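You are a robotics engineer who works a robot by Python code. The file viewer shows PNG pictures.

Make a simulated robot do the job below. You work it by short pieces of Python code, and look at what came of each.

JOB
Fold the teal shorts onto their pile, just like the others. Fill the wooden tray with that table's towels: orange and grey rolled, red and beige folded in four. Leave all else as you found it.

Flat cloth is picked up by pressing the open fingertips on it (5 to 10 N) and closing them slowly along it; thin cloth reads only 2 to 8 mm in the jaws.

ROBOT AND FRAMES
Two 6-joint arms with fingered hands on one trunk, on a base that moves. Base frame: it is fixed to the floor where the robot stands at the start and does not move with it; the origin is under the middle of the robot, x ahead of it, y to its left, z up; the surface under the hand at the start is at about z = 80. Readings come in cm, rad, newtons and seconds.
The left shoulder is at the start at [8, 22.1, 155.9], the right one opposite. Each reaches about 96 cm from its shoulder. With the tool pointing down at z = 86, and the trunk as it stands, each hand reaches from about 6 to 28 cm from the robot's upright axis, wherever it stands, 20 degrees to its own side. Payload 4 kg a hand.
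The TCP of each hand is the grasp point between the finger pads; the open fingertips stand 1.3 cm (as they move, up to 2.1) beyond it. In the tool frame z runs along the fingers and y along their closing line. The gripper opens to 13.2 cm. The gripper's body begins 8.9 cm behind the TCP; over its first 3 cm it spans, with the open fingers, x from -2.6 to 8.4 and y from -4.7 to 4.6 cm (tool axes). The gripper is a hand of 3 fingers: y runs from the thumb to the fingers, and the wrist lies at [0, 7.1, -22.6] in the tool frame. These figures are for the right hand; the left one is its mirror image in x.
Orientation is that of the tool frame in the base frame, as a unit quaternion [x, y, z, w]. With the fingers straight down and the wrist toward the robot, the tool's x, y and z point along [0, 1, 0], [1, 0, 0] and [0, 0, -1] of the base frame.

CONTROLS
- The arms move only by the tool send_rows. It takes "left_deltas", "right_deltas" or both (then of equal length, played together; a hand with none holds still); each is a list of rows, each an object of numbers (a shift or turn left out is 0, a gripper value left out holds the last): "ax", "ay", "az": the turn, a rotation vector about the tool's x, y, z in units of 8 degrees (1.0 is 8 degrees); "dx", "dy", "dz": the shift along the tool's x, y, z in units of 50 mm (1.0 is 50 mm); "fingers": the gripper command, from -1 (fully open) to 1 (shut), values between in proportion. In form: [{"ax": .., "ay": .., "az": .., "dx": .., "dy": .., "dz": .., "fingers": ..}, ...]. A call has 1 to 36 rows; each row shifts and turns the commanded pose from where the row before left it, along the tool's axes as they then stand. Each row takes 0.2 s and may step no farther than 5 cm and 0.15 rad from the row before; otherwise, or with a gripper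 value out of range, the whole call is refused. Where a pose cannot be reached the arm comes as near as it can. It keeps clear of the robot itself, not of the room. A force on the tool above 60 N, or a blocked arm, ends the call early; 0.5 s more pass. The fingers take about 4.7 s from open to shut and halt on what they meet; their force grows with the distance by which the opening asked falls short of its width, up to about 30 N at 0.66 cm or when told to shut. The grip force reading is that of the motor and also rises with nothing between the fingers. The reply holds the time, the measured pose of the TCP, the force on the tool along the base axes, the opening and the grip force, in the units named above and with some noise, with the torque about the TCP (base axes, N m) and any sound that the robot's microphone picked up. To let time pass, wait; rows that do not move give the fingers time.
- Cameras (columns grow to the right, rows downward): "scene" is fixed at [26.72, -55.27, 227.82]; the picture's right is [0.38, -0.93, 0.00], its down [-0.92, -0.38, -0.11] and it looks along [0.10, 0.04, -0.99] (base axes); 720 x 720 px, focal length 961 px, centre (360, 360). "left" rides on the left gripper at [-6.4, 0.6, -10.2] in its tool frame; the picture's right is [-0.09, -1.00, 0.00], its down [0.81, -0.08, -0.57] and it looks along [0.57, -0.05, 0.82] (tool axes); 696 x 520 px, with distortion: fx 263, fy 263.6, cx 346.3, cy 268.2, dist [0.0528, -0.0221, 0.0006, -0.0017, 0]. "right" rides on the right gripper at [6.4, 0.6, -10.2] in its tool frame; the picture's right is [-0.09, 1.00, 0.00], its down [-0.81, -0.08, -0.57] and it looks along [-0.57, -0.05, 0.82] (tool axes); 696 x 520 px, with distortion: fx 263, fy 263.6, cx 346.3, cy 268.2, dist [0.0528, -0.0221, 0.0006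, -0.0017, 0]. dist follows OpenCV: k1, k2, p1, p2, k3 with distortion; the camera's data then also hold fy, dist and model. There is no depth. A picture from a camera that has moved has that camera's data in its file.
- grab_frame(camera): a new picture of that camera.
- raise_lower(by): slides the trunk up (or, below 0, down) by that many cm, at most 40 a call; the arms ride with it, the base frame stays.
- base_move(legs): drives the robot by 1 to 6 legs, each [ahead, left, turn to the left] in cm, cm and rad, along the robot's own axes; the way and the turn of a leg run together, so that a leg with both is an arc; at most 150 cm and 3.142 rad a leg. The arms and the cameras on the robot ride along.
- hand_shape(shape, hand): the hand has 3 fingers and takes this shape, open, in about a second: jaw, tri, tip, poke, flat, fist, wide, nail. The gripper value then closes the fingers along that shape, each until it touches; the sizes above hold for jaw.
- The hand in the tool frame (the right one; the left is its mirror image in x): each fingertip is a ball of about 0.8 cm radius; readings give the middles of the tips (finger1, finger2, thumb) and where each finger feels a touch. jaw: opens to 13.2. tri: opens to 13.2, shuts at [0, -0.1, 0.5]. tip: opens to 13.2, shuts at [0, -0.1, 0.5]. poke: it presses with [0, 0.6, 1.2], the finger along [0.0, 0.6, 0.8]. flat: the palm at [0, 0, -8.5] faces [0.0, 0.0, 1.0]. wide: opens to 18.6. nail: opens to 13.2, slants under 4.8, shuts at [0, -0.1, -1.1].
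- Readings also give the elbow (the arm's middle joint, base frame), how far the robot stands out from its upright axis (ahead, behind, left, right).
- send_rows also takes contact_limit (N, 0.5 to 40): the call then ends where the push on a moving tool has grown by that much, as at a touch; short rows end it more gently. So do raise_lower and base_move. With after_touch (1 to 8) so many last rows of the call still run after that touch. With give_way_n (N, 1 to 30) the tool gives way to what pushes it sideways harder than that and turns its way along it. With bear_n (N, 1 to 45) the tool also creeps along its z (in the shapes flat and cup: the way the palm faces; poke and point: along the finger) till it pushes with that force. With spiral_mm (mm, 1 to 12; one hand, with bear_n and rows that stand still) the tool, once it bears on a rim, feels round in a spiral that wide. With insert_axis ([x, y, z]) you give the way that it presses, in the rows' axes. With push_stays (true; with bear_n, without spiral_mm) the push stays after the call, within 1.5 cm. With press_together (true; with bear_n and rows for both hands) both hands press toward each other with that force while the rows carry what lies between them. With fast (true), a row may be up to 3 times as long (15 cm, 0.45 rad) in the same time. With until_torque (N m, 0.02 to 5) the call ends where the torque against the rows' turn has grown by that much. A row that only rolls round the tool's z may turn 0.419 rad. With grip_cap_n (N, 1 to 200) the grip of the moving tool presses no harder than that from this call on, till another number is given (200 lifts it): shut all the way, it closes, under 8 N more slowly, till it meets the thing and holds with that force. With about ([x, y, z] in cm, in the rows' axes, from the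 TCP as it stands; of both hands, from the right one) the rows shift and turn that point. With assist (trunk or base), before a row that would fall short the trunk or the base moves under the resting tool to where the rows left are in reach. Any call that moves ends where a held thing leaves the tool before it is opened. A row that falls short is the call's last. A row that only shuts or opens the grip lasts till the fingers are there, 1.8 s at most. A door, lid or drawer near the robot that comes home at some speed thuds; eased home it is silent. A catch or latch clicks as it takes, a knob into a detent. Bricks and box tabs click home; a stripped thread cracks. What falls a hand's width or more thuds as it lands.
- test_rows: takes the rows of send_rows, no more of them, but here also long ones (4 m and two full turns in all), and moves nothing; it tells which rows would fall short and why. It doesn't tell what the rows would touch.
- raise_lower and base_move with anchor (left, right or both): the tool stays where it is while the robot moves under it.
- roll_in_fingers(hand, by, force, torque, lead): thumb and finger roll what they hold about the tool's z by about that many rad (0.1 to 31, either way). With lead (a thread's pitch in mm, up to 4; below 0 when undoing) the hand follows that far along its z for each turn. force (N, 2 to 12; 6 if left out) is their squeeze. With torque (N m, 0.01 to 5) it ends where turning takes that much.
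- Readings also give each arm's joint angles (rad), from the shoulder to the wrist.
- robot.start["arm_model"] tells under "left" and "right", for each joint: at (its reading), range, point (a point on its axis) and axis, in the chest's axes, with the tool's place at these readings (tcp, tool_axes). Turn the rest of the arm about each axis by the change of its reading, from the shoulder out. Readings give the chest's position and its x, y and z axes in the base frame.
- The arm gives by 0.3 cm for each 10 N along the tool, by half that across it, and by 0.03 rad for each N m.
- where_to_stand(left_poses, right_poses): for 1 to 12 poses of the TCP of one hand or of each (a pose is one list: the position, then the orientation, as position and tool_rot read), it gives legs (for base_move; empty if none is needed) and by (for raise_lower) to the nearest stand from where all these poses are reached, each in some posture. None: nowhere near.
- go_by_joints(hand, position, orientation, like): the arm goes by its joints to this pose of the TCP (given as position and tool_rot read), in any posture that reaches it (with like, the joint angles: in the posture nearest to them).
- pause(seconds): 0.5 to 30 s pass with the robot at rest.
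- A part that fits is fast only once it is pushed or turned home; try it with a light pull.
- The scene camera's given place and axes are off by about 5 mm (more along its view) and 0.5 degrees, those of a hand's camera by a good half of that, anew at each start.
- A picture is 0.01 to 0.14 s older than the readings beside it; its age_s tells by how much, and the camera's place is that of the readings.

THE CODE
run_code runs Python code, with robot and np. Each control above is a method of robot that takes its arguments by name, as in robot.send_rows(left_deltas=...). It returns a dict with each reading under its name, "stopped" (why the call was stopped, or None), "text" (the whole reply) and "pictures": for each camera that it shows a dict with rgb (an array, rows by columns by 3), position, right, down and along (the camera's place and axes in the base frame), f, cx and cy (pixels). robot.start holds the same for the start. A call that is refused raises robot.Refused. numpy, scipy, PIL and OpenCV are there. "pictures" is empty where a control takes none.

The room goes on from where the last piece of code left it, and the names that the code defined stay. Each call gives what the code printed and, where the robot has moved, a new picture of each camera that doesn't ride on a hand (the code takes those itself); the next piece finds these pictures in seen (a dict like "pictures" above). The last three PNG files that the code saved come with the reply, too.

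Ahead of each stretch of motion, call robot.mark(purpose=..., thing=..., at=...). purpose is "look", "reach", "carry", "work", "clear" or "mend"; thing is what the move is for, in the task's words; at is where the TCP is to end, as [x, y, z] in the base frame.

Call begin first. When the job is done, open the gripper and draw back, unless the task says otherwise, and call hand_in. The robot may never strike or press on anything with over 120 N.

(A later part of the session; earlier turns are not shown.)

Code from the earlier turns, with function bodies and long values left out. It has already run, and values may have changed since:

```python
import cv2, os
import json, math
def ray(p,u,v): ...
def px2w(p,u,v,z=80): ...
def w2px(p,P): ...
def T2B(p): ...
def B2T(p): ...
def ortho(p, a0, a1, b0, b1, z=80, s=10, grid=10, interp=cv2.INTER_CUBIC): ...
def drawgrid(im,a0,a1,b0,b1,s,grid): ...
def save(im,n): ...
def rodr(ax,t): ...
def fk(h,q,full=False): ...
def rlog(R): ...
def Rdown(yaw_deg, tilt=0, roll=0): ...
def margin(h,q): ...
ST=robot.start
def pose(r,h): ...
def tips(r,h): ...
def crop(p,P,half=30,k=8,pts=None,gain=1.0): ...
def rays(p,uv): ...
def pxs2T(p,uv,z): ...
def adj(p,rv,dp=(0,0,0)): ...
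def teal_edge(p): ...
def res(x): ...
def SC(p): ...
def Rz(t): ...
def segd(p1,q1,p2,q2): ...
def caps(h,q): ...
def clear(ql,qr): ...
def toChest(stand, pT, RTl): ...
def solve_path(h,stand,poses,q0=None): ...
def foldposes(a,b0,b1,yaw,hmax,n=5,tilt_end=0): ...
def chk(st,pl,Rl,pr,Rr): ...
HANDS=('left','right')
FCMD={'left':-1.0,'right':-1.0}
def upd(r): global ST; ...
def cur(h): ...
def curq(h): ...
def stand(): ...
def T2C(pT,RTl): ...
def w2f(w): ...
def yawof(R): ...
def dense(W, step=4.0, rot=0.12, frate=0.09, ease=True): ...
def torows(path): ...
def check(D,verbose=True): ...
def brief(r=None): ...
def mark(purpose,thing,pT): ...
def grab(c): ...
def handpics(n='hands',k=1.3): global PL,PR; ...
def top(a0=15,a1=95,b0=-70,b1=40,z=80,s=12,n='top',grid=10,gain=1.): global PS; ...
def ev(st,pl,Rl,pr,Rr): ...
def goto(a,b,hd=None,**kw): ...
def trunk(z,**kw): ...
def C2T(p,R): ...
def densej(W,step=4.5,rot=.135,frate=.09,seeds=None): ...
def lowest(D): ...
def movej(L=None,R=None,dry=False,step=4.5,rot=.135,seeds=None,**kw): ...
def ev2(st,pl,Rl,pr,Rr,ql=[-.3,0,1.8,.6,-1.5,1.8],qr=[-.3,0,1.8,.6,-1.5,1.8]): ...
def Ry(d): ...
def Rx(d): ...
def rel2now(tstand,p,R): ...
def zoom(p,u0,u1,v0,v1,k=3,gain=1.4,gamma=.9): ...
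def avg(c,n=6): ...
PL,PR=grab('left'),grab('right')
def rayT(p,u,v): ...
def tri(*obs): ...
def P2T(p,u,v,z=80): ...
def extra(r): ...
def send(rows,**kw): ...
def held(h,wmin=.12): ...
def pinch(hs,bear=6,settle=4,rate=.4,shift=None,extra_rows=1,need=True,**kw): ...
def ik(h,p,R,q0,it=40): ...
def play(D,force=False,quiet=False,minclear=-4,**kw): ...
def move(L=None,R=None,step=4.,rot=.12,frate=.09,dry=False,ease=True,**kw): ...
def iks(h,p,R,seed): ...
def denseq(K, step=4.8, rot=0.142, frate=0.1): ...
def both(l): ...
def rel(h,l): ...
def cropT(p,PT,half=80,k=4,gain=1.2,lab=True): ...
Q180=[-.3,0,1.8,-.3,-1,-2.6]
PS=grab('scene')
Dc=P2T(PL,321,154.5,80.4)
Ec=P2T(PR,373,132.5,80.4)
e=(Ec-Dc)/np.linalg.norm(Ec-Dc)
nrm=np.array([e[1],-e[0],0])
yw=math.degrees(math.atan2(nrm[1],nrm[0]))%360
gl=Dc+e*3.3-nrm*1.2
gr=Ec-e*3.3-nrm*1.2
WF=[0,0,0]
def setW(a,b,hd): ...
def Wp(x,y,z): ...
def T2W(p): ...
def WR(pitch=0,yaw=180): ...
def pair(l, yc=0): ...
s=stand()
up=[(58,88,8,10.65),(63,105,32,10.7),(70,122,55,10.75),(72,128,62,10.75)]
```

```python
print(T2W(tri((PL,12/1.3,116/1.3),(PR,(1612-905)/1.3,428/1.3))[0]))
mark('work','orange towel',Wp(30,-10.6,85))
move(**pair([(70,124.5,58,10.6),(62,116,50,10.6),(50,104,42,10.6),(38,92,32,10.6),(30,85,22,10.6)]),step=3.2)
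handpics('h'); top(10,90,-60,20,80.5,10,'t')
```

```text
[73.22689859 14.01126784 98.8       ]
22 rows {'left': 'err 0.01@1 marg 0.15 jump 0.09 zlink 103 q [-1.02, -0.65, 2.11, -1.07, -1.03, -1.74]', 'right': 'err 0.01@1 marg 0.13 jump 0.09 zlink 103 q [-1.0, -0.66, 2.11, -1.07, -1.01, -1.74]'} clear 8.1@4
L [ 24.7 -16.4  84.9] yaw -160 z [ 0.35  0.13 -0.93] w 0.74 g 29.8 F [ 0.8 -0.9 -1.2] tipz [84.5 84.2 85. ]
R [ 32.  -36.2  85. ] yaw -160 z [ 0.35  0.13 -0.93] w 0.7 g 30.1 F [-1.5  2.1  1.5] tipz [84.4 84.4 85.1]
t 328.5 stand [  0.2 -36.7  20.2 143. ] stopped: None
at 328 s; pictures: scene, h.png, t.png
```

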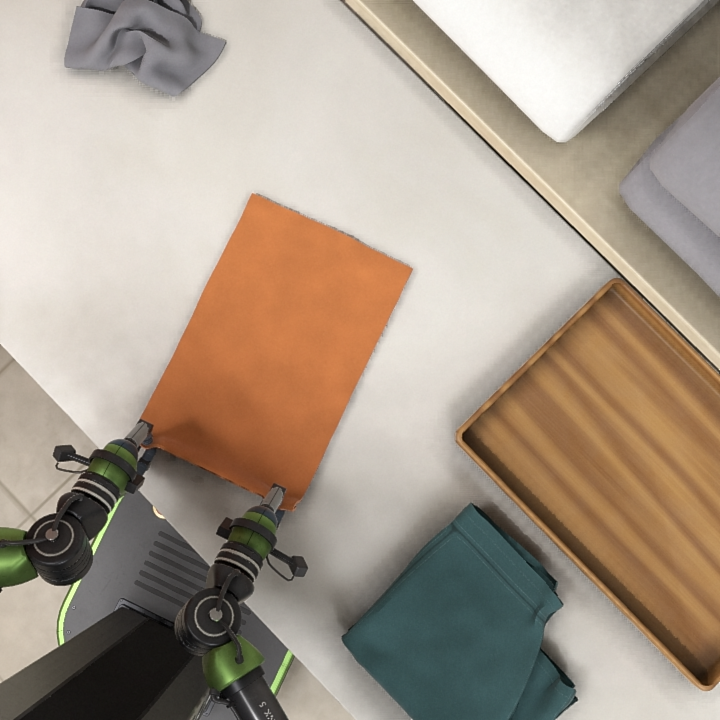

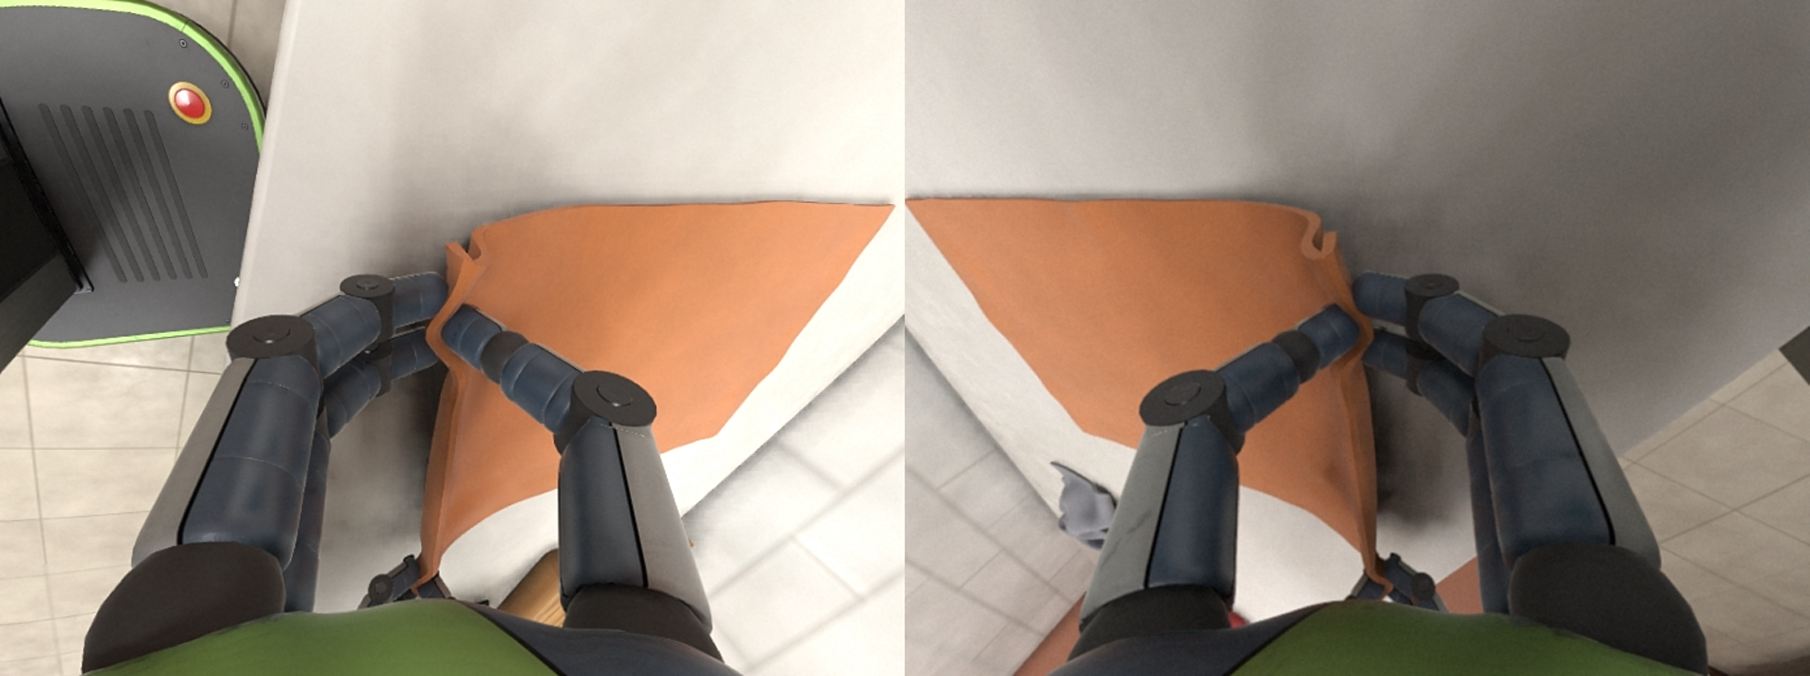

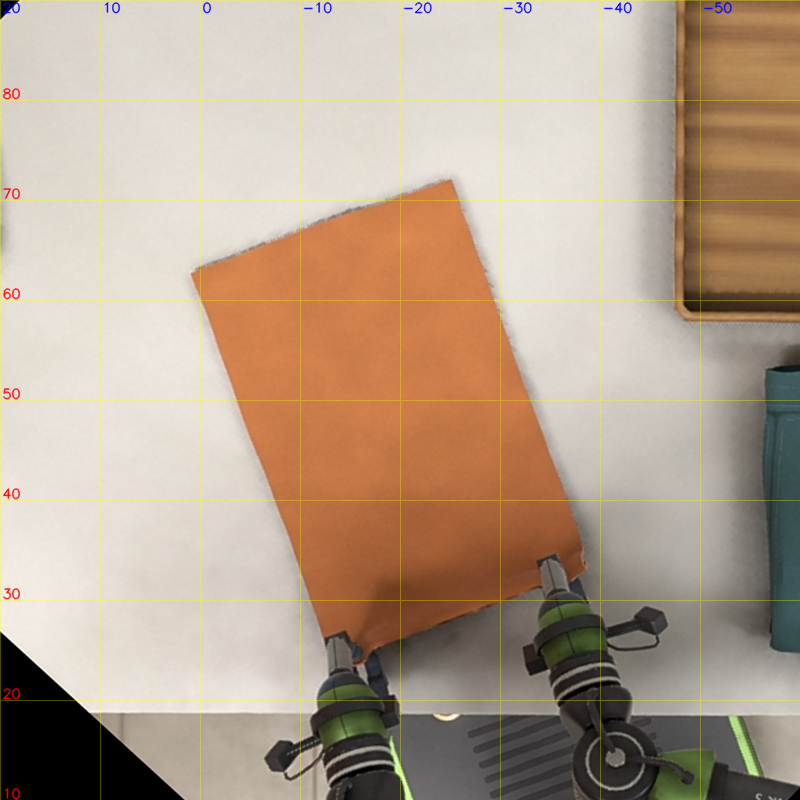

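```python
print(T2W(P2T(PS,254,193,80.4)),T2W(P2T(PS,413,268,80.4)))
D=move(**pair([(31.3,85.2,-10,10.6),(33,84.5,-40,10.6),(34,83.2,-60,10.6)]),dry=True)
for cz in (143,146,149,152):
    print(cz,[ev2((0,0,0,cz),[x,10.6,83],Ry(-p)@Rdown(180),[x,-10.6,83],Ry(-p)@Rdown(180),Q180,Q180)[:3] for x,p in ((34,-60),(34,-70),(40,-60),(34,35))])
for h in HANDS: print({k:v for k,v in ST.items() if k.startswith(h) and 'joint' not in k})
```

```text
[71.75555531 13.4867214  80.4       ] [ 71.58251188 -13.93772128  80.4       ]
14 rows {'left': 'err 0.01@2 marg 0.14 jump 0.22 zlink 101 q [-0.27, 0.18, 1.32, 0.09, -1.84, -2.86]', 'right': 'err 0.01@0 marg 0.13 jump 0.23 zlink 101 q [-0.26, 0.17, 1.33, 0.09, -1.84, -2.87]'} clear 7.9@0
every row is in reach
143 [(8.2, 0.13, 0.14), (8.2, 0.12, 0.12), (8.2, 0.09, 0.1), (8.2, 0.54, 0.55)]
146 [(8.2, 0.12, 0.13), (8.2, 0.1, 0.11), (8.2, 0.09, 0.09), (8.2, 0.57, 0.58)]
149 [(8.2, 0.11, 0.12), (8.2, 0.08, 0.09), (8.2, 0.08, 0.08), (8.2, 0.61, 0.62)]
152 [(8.2, 0.1, 0.11), (8.2, 0.06, 0.07), (8.2, 0.06, 0.07), (8.2, 0.65, 0.66)]
{'left_position': [16.12, -24.88, 84.93], 'left_tool_rot': [-0.676, 0.712, -0.138, 0.131], 'left_wrist_force': [0.4, -1.2, -1.2], 'left_ft_torque': [-0.05, -0.03, -0.01], 'left_gripper_width': 0.74, 'left_grip_force': 29.8, 'left_shape': 'jaw', 'left_fingertips': [[-1.18, 0.64, 0.22], [1.18, 0.88, 0.43], [-0.03, -0.7, 0.19]], 'left_elbow': [-15.0, 5.3, 111.0]}
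{'right_position': [14.97, -45.92, 84.99], 'right_tool_rot': [-0.674, 0.714, -0.139, 0.13], 'right_wrist_force': [-0.6, 2.5, 1.5], 'right_ft_torque': [-0.13, 0.02, -0.06], 'right_gripper_width': 0.7, 'right_grip_force': 30.1, 'right_shape': 'jaw', 'right_fingertips': [[1.17, 0.77, 0.3], [-1.16, 0.72, 0.37], [0.02, -0.74, 0.15]], 'right_elbow': [-19.2, -72.5, 111.0]}
at 328 s; pictures: scene
```

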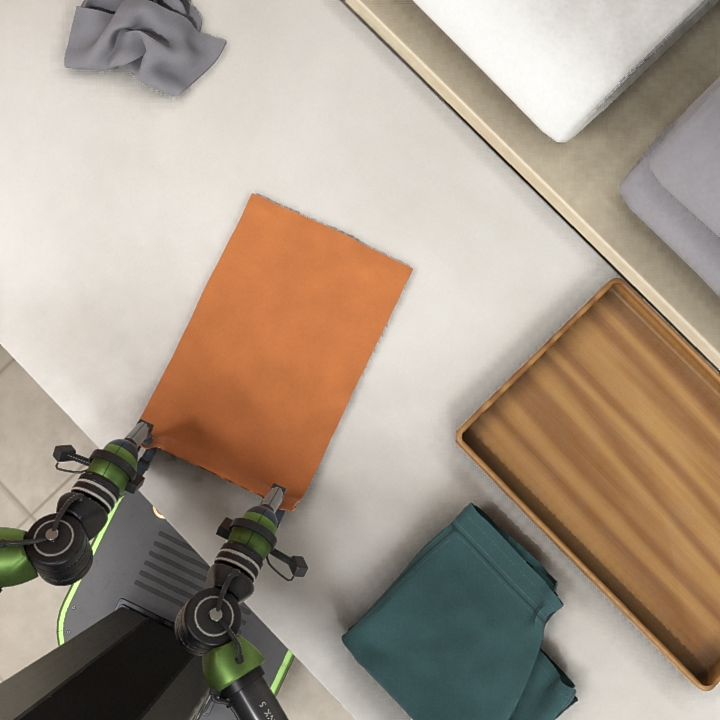

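```python
def side(p,y,x0,x1,z0=79,z1=89,s=45):
    xs=np.arange(x0,x1,1/s); zs=np.arange(z1,z0,-1/s)
    X,Z=np.meshgrid(xs,zs); P=np.stack([X,np.full_like(X,y),Z],-1).reshape(-1,3)
    PT=P@Rz(math.radians(WF[2])).T+[WF[0],WF[1],0]
    A=np.stack([T2B(v)-T2B([0,0,0]) for v in np.eye(3)],1); PB=PT@A.T+T2B([0,0,0])
    uv=np.array(w2px(p,PB)); uv=uv if uv.shape[-1]==2 else uv.T
    im=cv2.remap(np.ascontiguousarray(p['rgb']),uv[:,0].reshape(X.shape).astype(np.float32),uv[:,1].reshape(X.shape).astype(np.float32),cv2.INTER_CUBIC)
    for x in range(int(math.ceil(x0)),int(x1)+1):
        u=int((x-x0)*s); cv2.line(im,(u,0),(u,10),(0,0,255),1); cv2.putText(im,str(x),(u-8,22),0,.4,(0,0,255),1,cv2.LINE_AA)
        for z in range(z0,z1): cv2.circle(im,(u,int((z1-z)*s)),1,(0,255,255),-1)
    for z in range(z0,z1): cv2.putText(im,str(z),(2,int((z1-z)*s)+4),0,.4,(255,0,0),1,cv2.LINE_AA)
    return im
mark('work','orange towel',Wp(34,-10.6,83.2))
move(**pair([(31.3,85.2,-10,10.6),(33,84.5,-40,10.6),(34,83.2,-60,10.6)]))
handpics('h')
def ends(x0,x1,yl=13.7,yr=-13.9,n='e'): save(np.hstack([side(PL,yl,x0,x1),side(PR,yr,x0,x1)]),n)
ends(27,42)
```

```text
14 rows {'left': 'err 0.01@2 marg 0.14 jump 0.22 zlink 101 q [-0.27, 0.18, 1.32, 0.09, -1.84, -2.86]', 'right': 'err 0.01@0 marg 0.13 jump 0.23 zlink 101 q [-0.26, 0.17, 1.33, 0.09, -1.84, -2.87]'} clear 7.9@0
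L [ 28.5 -15.1  83.2] yaw -160 z [-0.81 -0.3  -0.5 ] w 0.7 g 29.9 F [ 0.5 -2.3  1.2] tipz [83.7 83.8 82.8]
R [ 35.8 -34.9  83.2] yaw -160 z [-0.81 -0.3  -0.5 ] w 0.7 g 29.6 F [ 1.5 -1.  -1. ] tipz [83.7 83.6 82.7]
t 331.8 stand [  0.2 -36.7  20.2 143. ] stopped: None
at 332 s; pictures: scene, h.png, e.png
```

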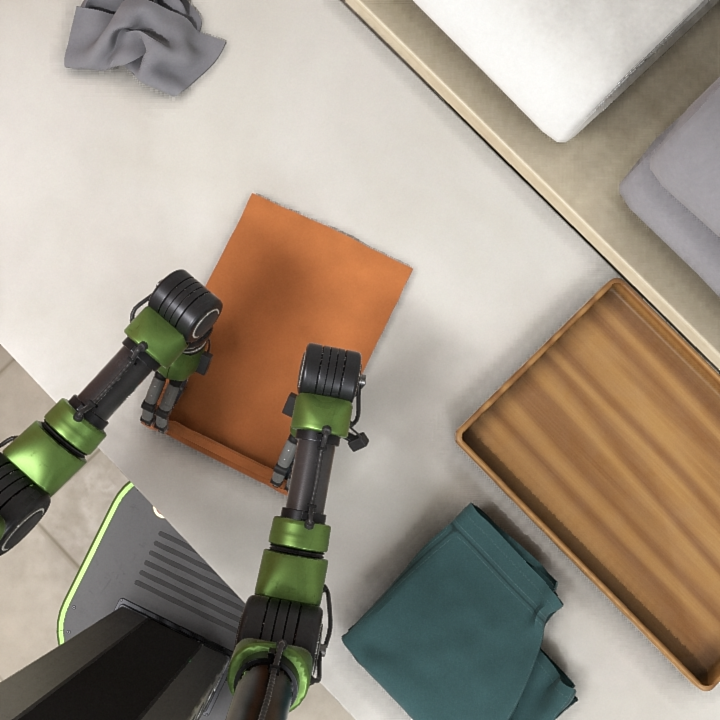

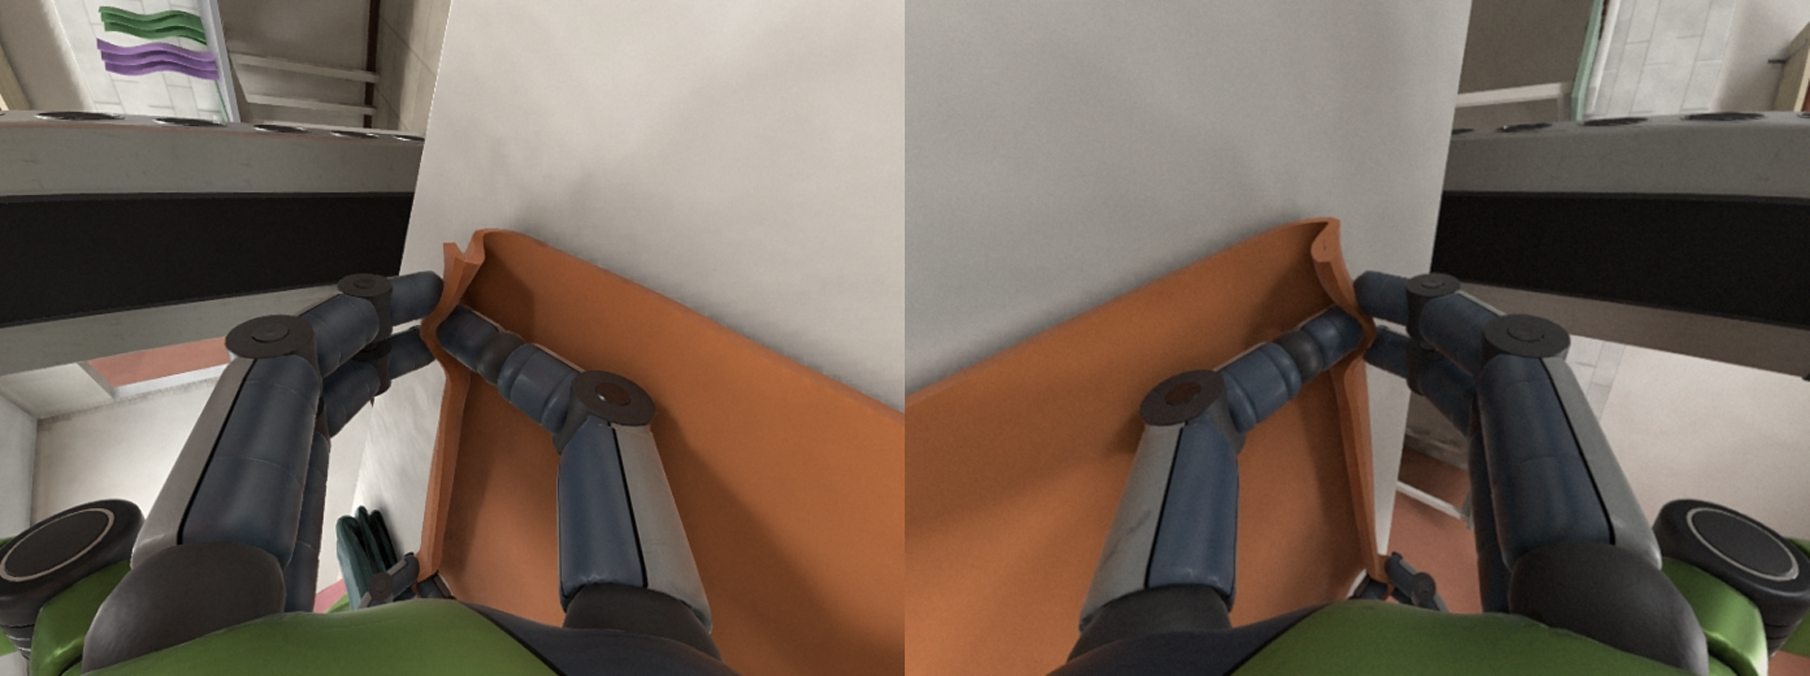

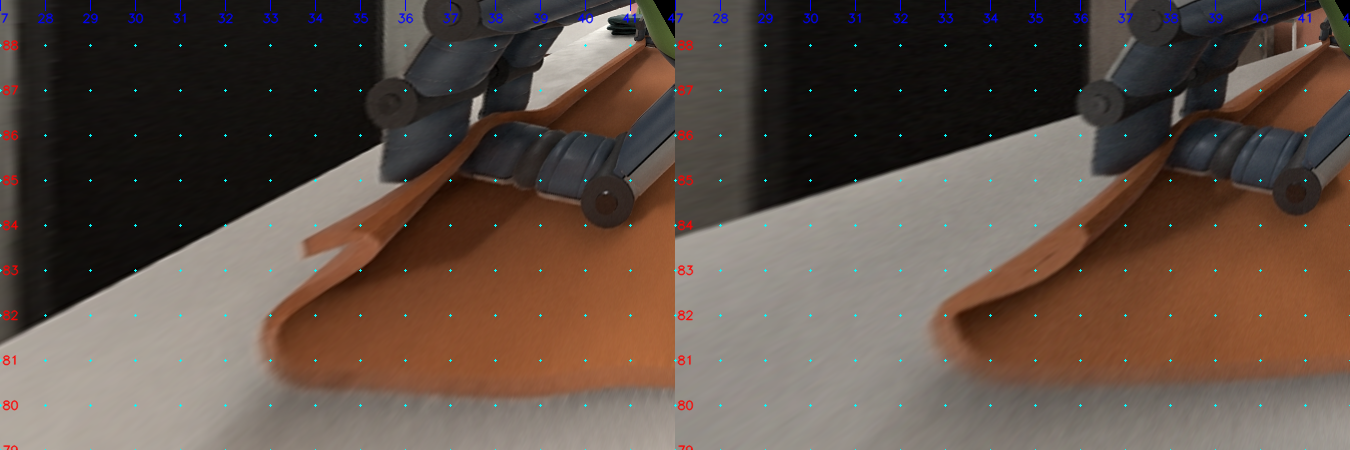

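```python
mark('work','orange towel',Wp(35.6,-10.6,83.3))
move(**pair([(35,83.2,-50,10.6,1.6),(35.6,83.3,-35,10.6,3.2)]))
handpics('h'); ends(27,42)
```

```text
8 rows {'left': 'err 0.00@1 marg 0.14 jump 0.08 zlink 101 q [-0.32, -0.03, 1.73, -0.03, -1.61, -2.82]', 'right': 'err 0.00@1 marg 0.13 jump 0.08 zlink 101 q [-0.31, -0.04, 1.73, -0.02, -1.61, -2.83]'} clear 8.1@0
L [ 30.  -14.4  83.2] yaw -160 z [-0.54 -0.2  -0.81] w 3.16 g 0.1 F [-0.  -0.2  0.4] tipz [84.2 84.2 81.5]
R [ 37.3 -34.5  83.3] yaw -160 z [-0.55 -0.2  -0.81] w 3.28 g 0.0 F [ 1.2 -1.1 -0.7] tipz [84.2 84.3 81.5]
t 333.8 stand [  0.2 -36.7  20.2 143. ] stopped: None
at 334 s; pictures: scene, h.png, e.png
```

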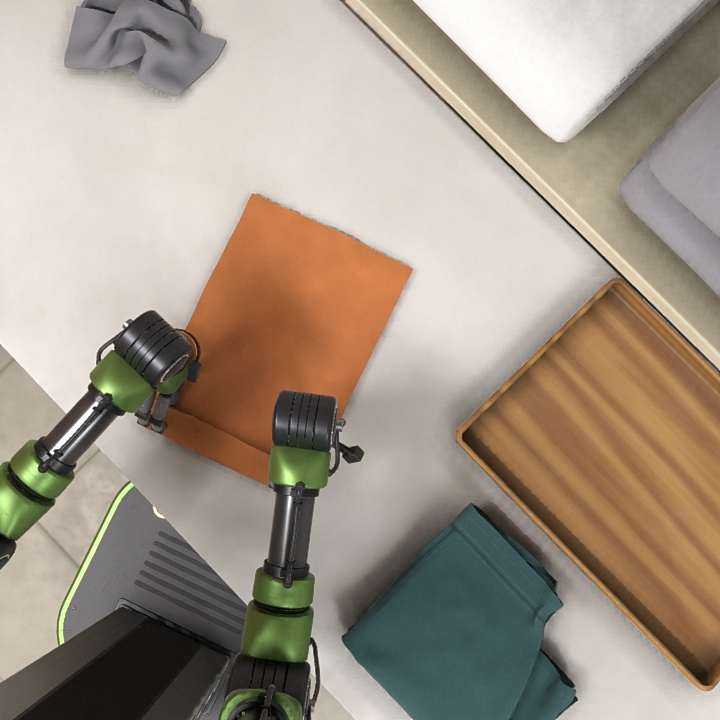

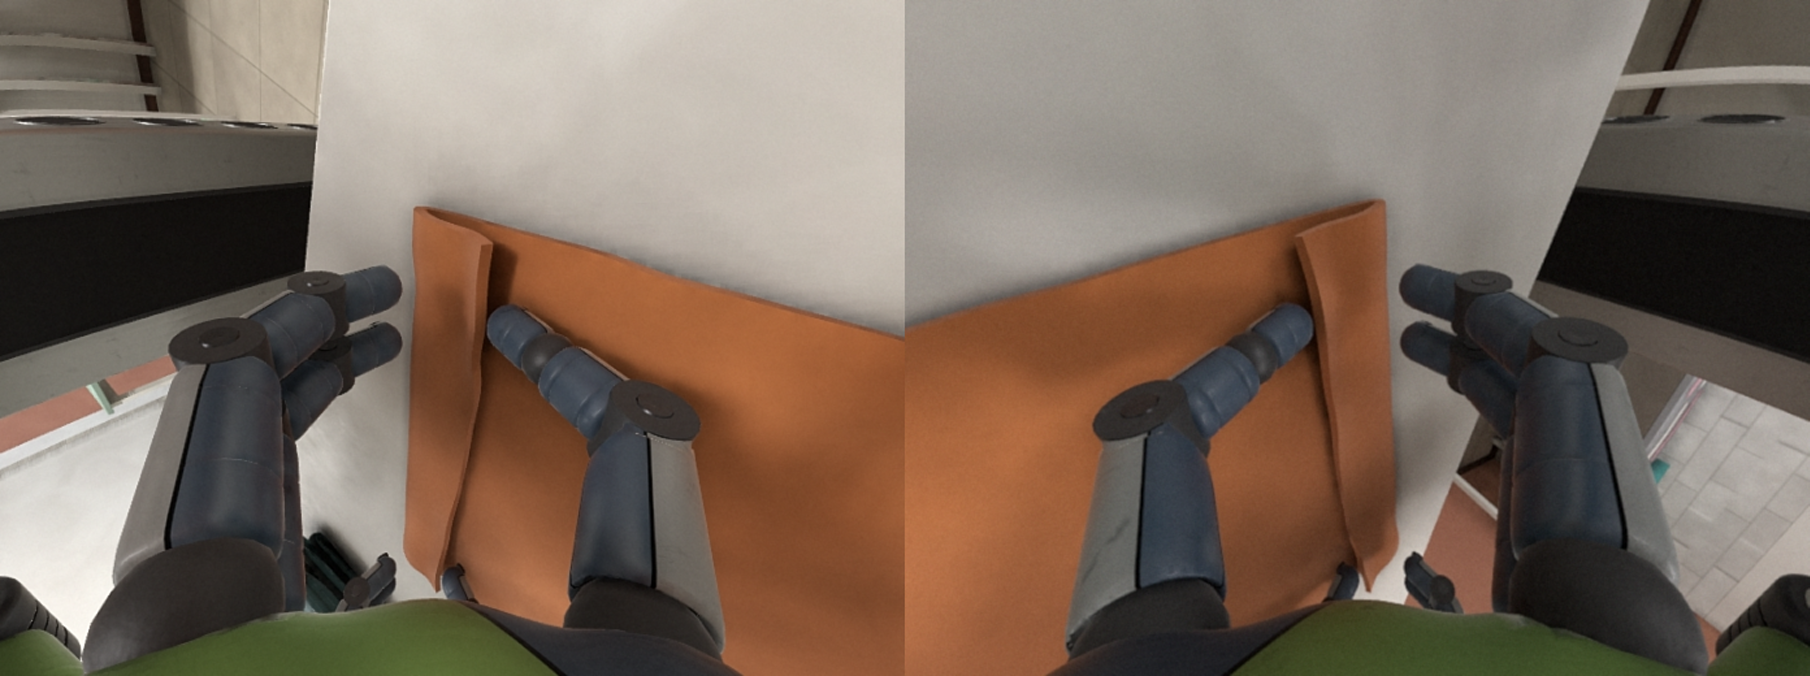

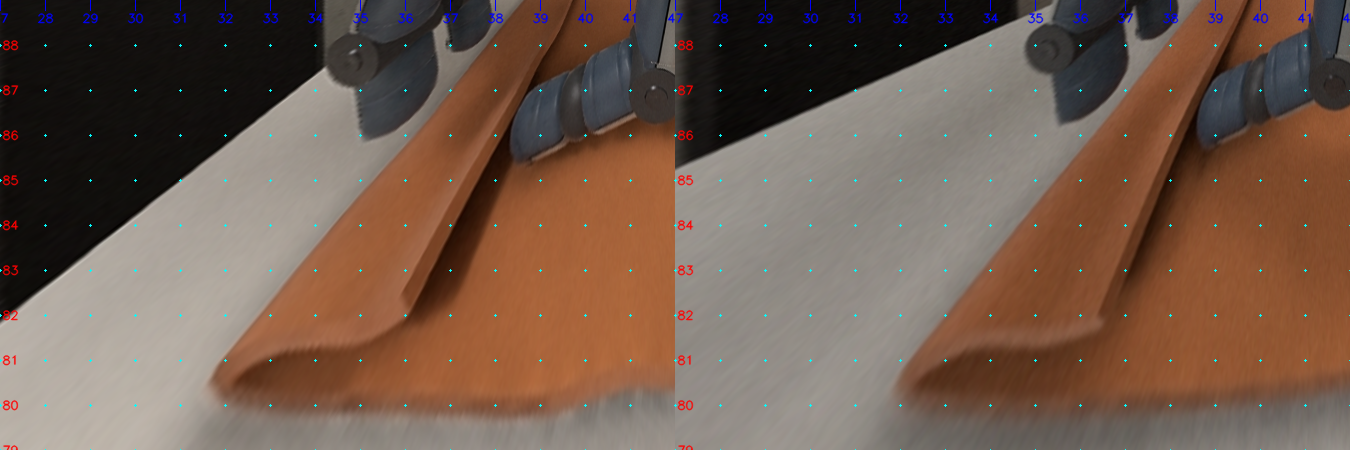

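```python
def ft(F,T,hs=10.3):
    F=np.array(F,float); T=np.array(T,float); d=T-F; L=np.linalg.norm(d); p=math.atan2(d[1],d[0])
    zt=np.array([math.sin(p),-math.cos(p)]); c=(F+T)/2-.45*zt
    return (c[0],c[1],math.degrees(p),hs,L-1.6)
def fts(l,hs=10.3): 
    o=[ft(F,T,hs) for F,T in l]; return pair(o)
mark('work','orange towel',Wp(34.8,-10.3,82.1))
move(**fts([((31.6,84),(38.6,82.6)),((30.8,81.6),(37.3,83.2)),((31.1,80.95),(36.4,81.8))]),step=2.5)
handpics('h'); ends(27,42)
```

```text
12 rows {'left': 'err 0.01@12 marg 0.18 jump 0.17 zlink 103 q [-0.66, -0.49, 2.02, -0.63, -0.9, -2.24]', 'right': 'err 0.01@12 marg 0.17 jump 0.17 zlink 103 q [-0.64, -0.5, 2.03, -0.62, -0.88, -2.26]'} clear 7.5@6
L [ 28.2 -15.5  81.8] yaw -160 z [ 0.15  0.06 -0.99] w 3.86 g 0.0 F [-0.5  0.2  1.7] tipz [80.8 80.8 81.9]
R [ 35.3 -34.8  81.8] yaw -160 z [ 0.15  0.06 -0.99] w 3.71 g 0.1 F [-1.   1.   4.4] tipz [81.  81.  81.9]
t 337.6 stand [  0.2 -36.7  20.2 143. ] stopped: None
  | left_touch: [-, [1.18, 2.56, 1.43], -]
  | right_touch: [[1.15, 2.57, 1.37], -, -]
at 338 s; pictures: scene, h.png, e.png
```

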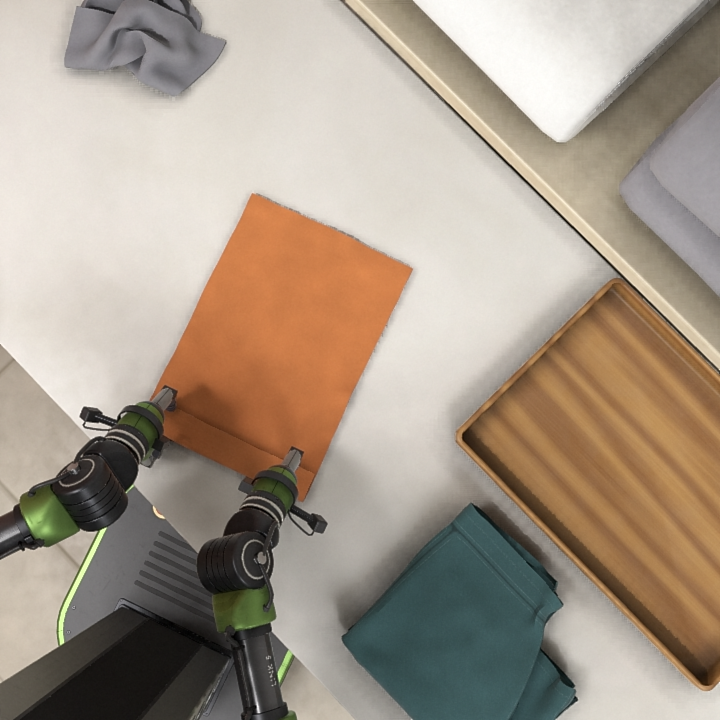

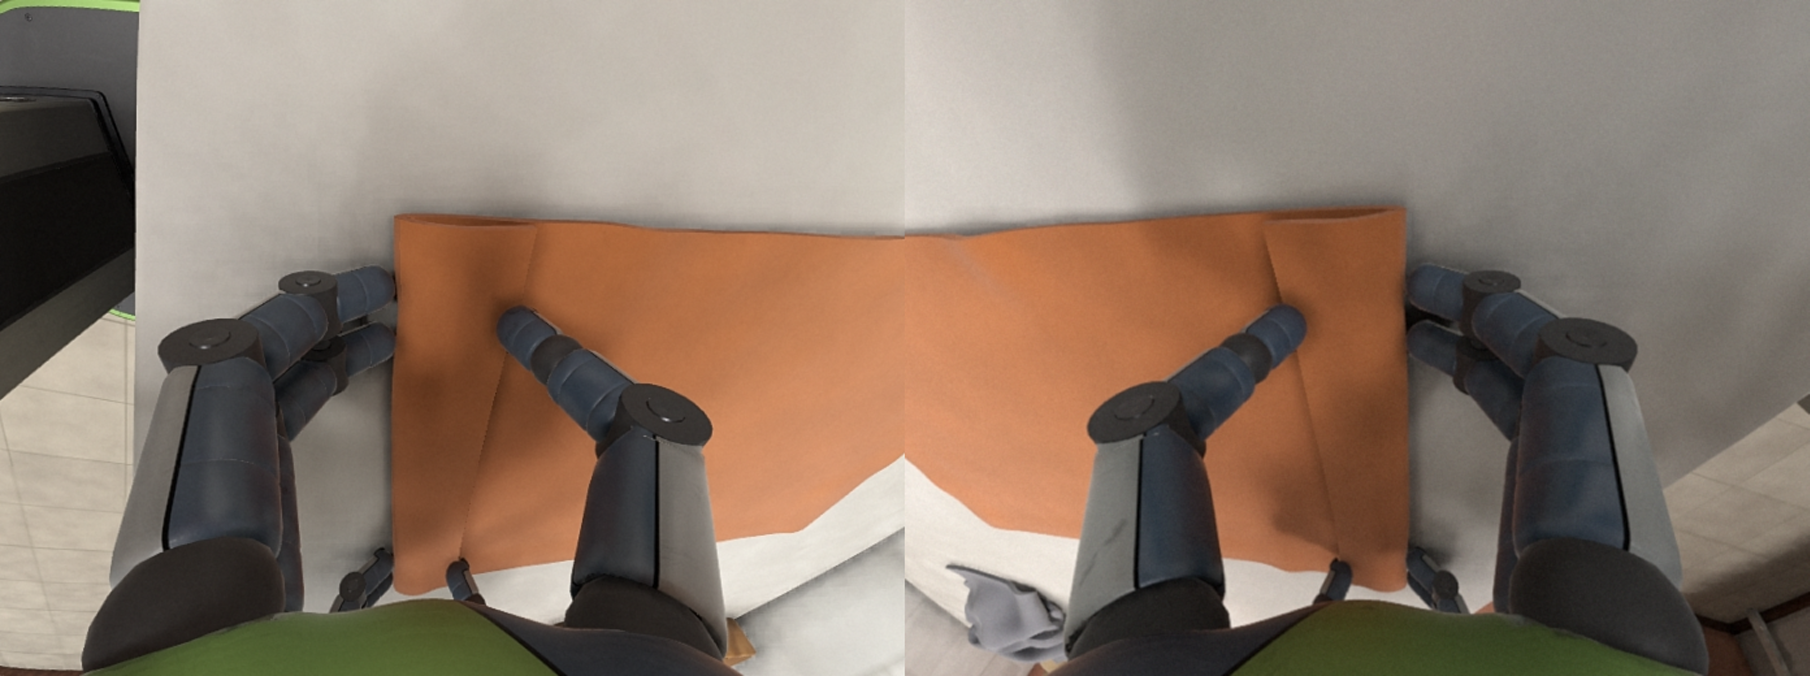

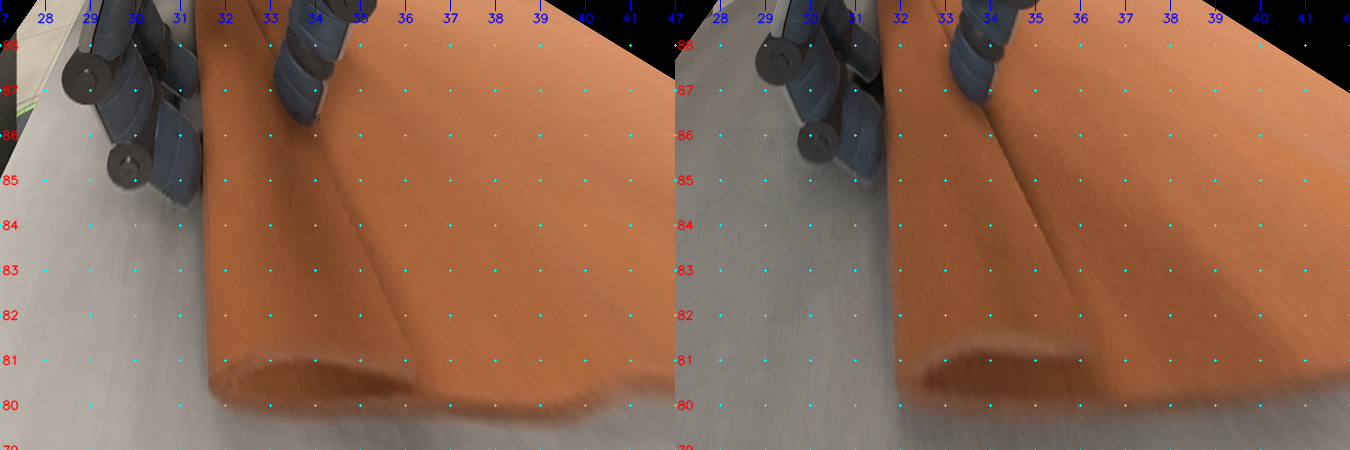

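```python
mark('work','orange towel',Wp(35.3,-10.3,82.6))
move(**fts([((31.4,81.05),(36.35,81.6)),((32.7,81.4),(36.4,81.55)),((33.8,82.6),(36.9,81.65))]),step=1.5,frate=.06)
handpics('h'); ends(27,42)
```

```text
10 rows {'left': 'err 0.00@0 marg 0.28 jump 0.11 zlink 103 q [-0.41, -0.21, 1.91, -0.16, -1.33, -2.73]', 'right': 'err 0.01@0 marg 0.26 jump 0.11 zlink 103 q [-0.39, -0.21, 1.91, -0.15, -1.33, -2.74]'} clear 7.5@0
L [ 30.1 -14.8  82.5] yaw -160 z [-0.27 -0.1  -0.96] w 1.64 g 0.1 F [-0.4 -0.3  1.2] tipz [82.6 82.5 81.6]
R [ 37.2 -34.2  82.5] yaw -160 z [-0.27 -0.1  -0.96] w 1.79 g 0.1 F [-0.4 -0.3  2.5] tipz [82.5 82.4 81.6]
t 340.3 stand [  0.2 -36.7  20.2 143. ] stopped: None
at 340 s; pictures: scene, h.png, e.png
```

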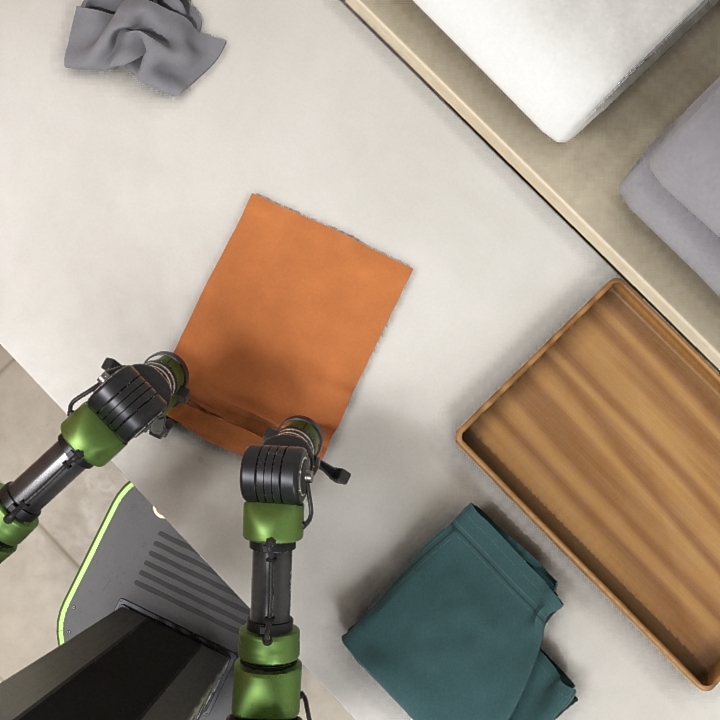

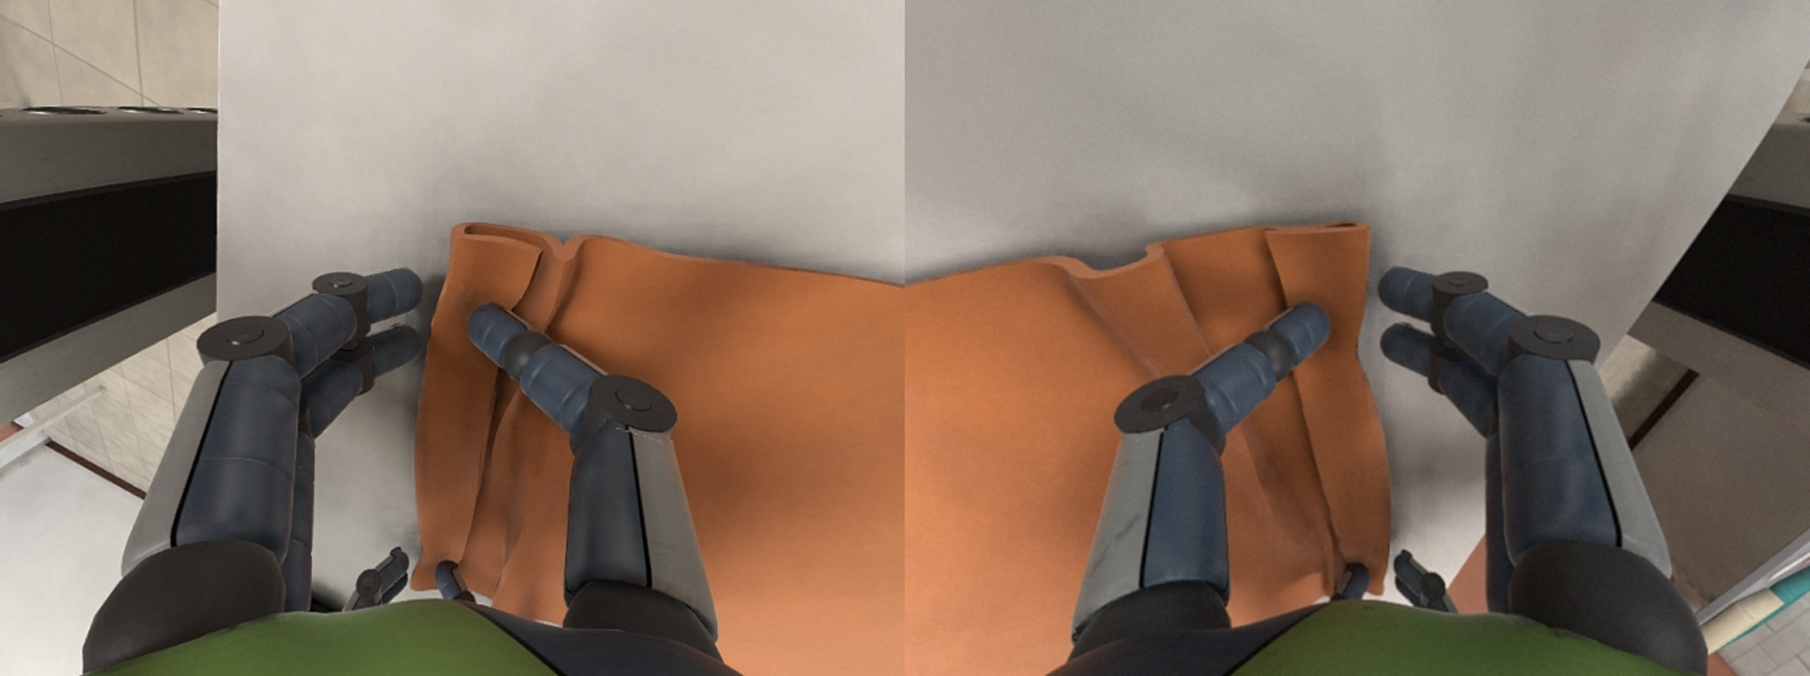

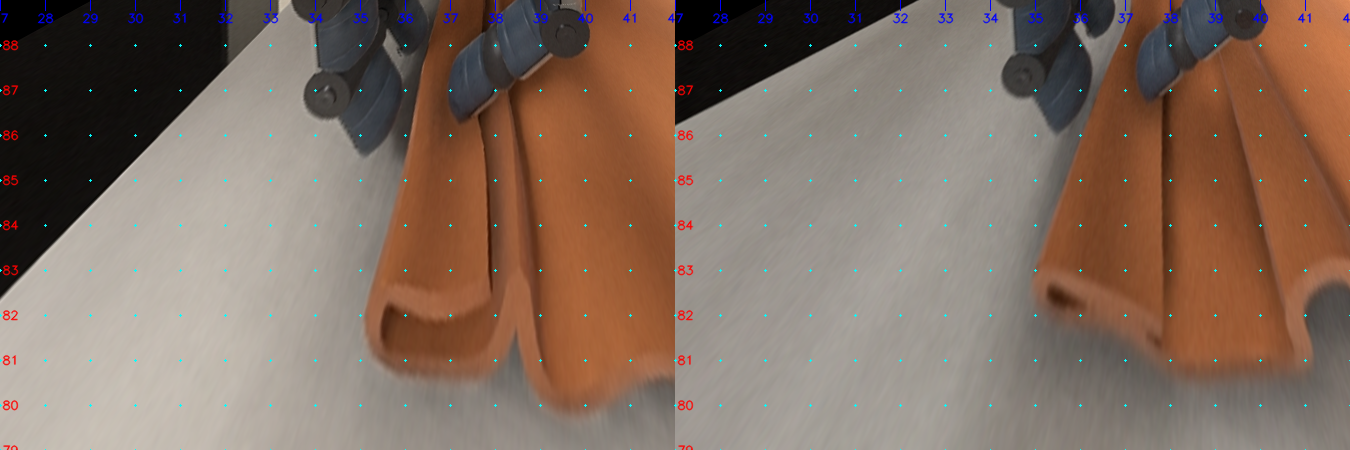

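```python
def Wpx(p,u,v,z,k=1.3):
    if u>905: u-=905
    return T2W(P2T(p,u/k,v/k,z)).round(1)
for p,l in ((PL,[(452,235,81),(432,325,81),(416,450,81),(542,252,81),(512,305,81),(490,410,81),(478,500,81)]),(PR,[(1368,235,81),(1358,340,81),(1385,460,81),(1266,232,81),(1283,300,81),(1295,400,81),(1325,500,81)])):
    print([Wpx(p,*x).tolist() for x in l])
save(np.hstack([zoom(PL,280,480,150,350,4),zoom(PR,220,420,150,350,4)]),'z')
```

```text
[[34.9, 13.2, 81.0], [34.4, 9.4, 81.0], [34.0, 1.5, 81.0], [38.0, 13.1, 81.0], [37.3, 11.1, 81.0], [37.4, 5.8, 81.0], [37.8, -1.1, 81.0]]
[[34.4, -13.1, 81.0], [35.2, -8.9, 81.0], [34.3, -0.8, 81.0], [37.8, -13.8, 81.0], [37.8, -11.3, 81.0], [38.2, -6.7, 81.0], [38.1, 0.9, 81.0]]
at 340 s; pictures: z.png
```

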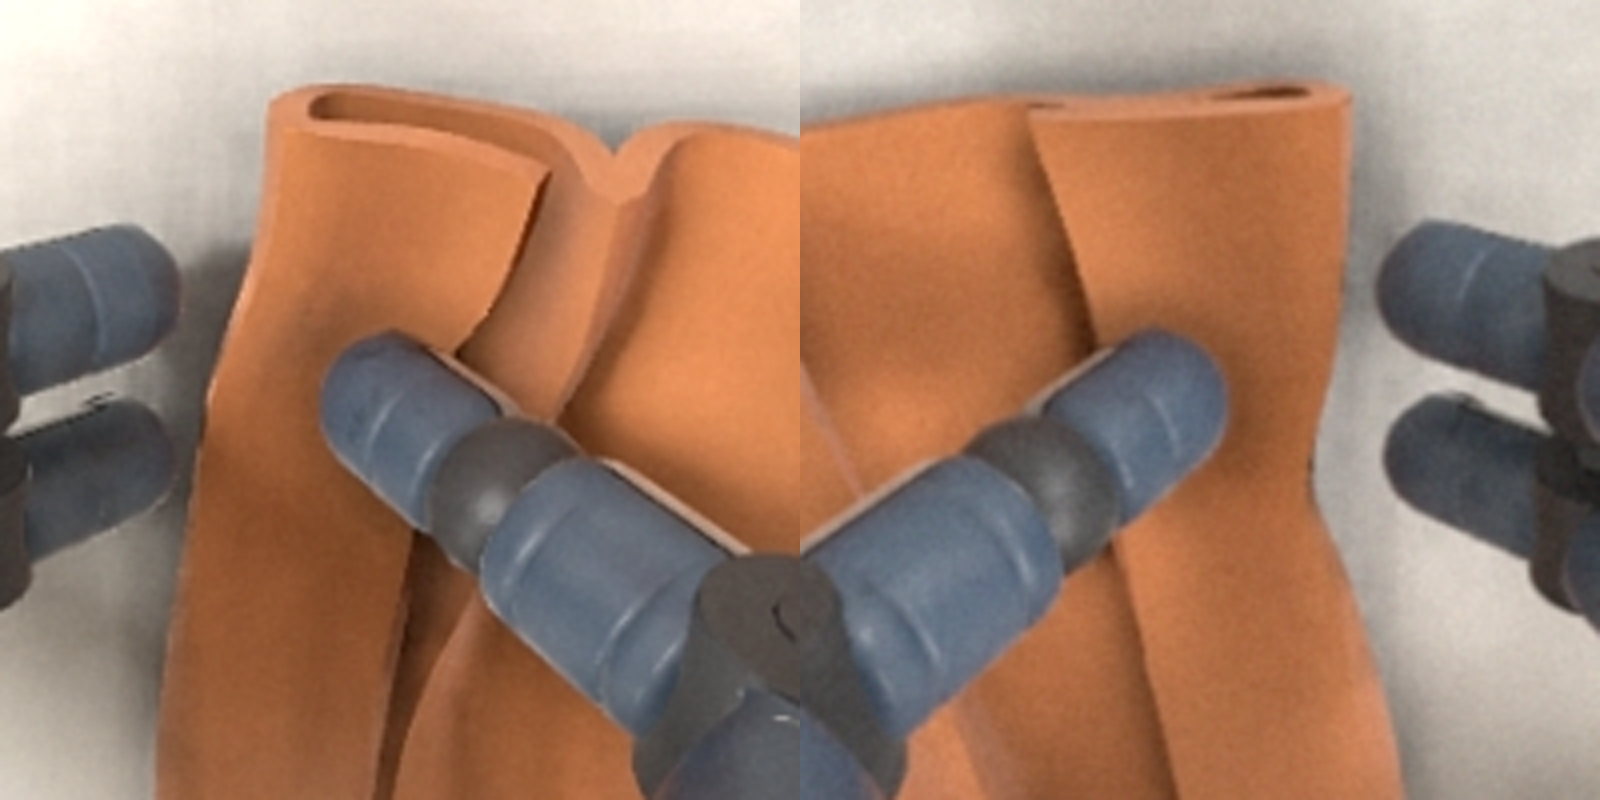

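```python
mark('mend','orange towel',Wp(31.5,-10.3,81.7))
move(**fts([((33.0,82),(37.0,81.7)),((33.0,81.2),(37.1,81.6))]),step=1.5,quiet=True)
def brows(d,n,settle=2,df=None):
    rows={}
    for h in HANDS:
        v=cur(h)[1].T@(Rz(math.radians(WF[2]))@np.array(d,float))/5/n
        rows[h]=[dict(fingers=FCMD[h])]*settle+[dict(dx=float(v[0]),dy=float(v[1]),dz=float(v[2]),fingers=FCMD[h])]*n
    return rows
r=send(brows([-3.6,0,0],4,3),bear_n=3); brief(r); extra(r)
handpics('h'); ends(27,42)
```

```text
L [ 26.2 -16.2  81.6] yaw -160 z [ 0.1   0.03 -0.99] w 2.5 g 0.1 F [2.  1.2 5.1] tipz [80.9 81.  81.4]
R [ 33.2 -35.6  81.7] yaw -160 z [ 0.09  0.03 -1.  ] w 2.42 g 0.0 F [1.1 0.9 4.6] tipz [81.  81.  81.4]
t 344.3 stand [  0.2 -36.7  20.2 143. ] stopped: None
  | left_touch: [-, [1.19, 1.93, 1.51], -]
at 344 s; pictures: scene, h.png, e.png
```

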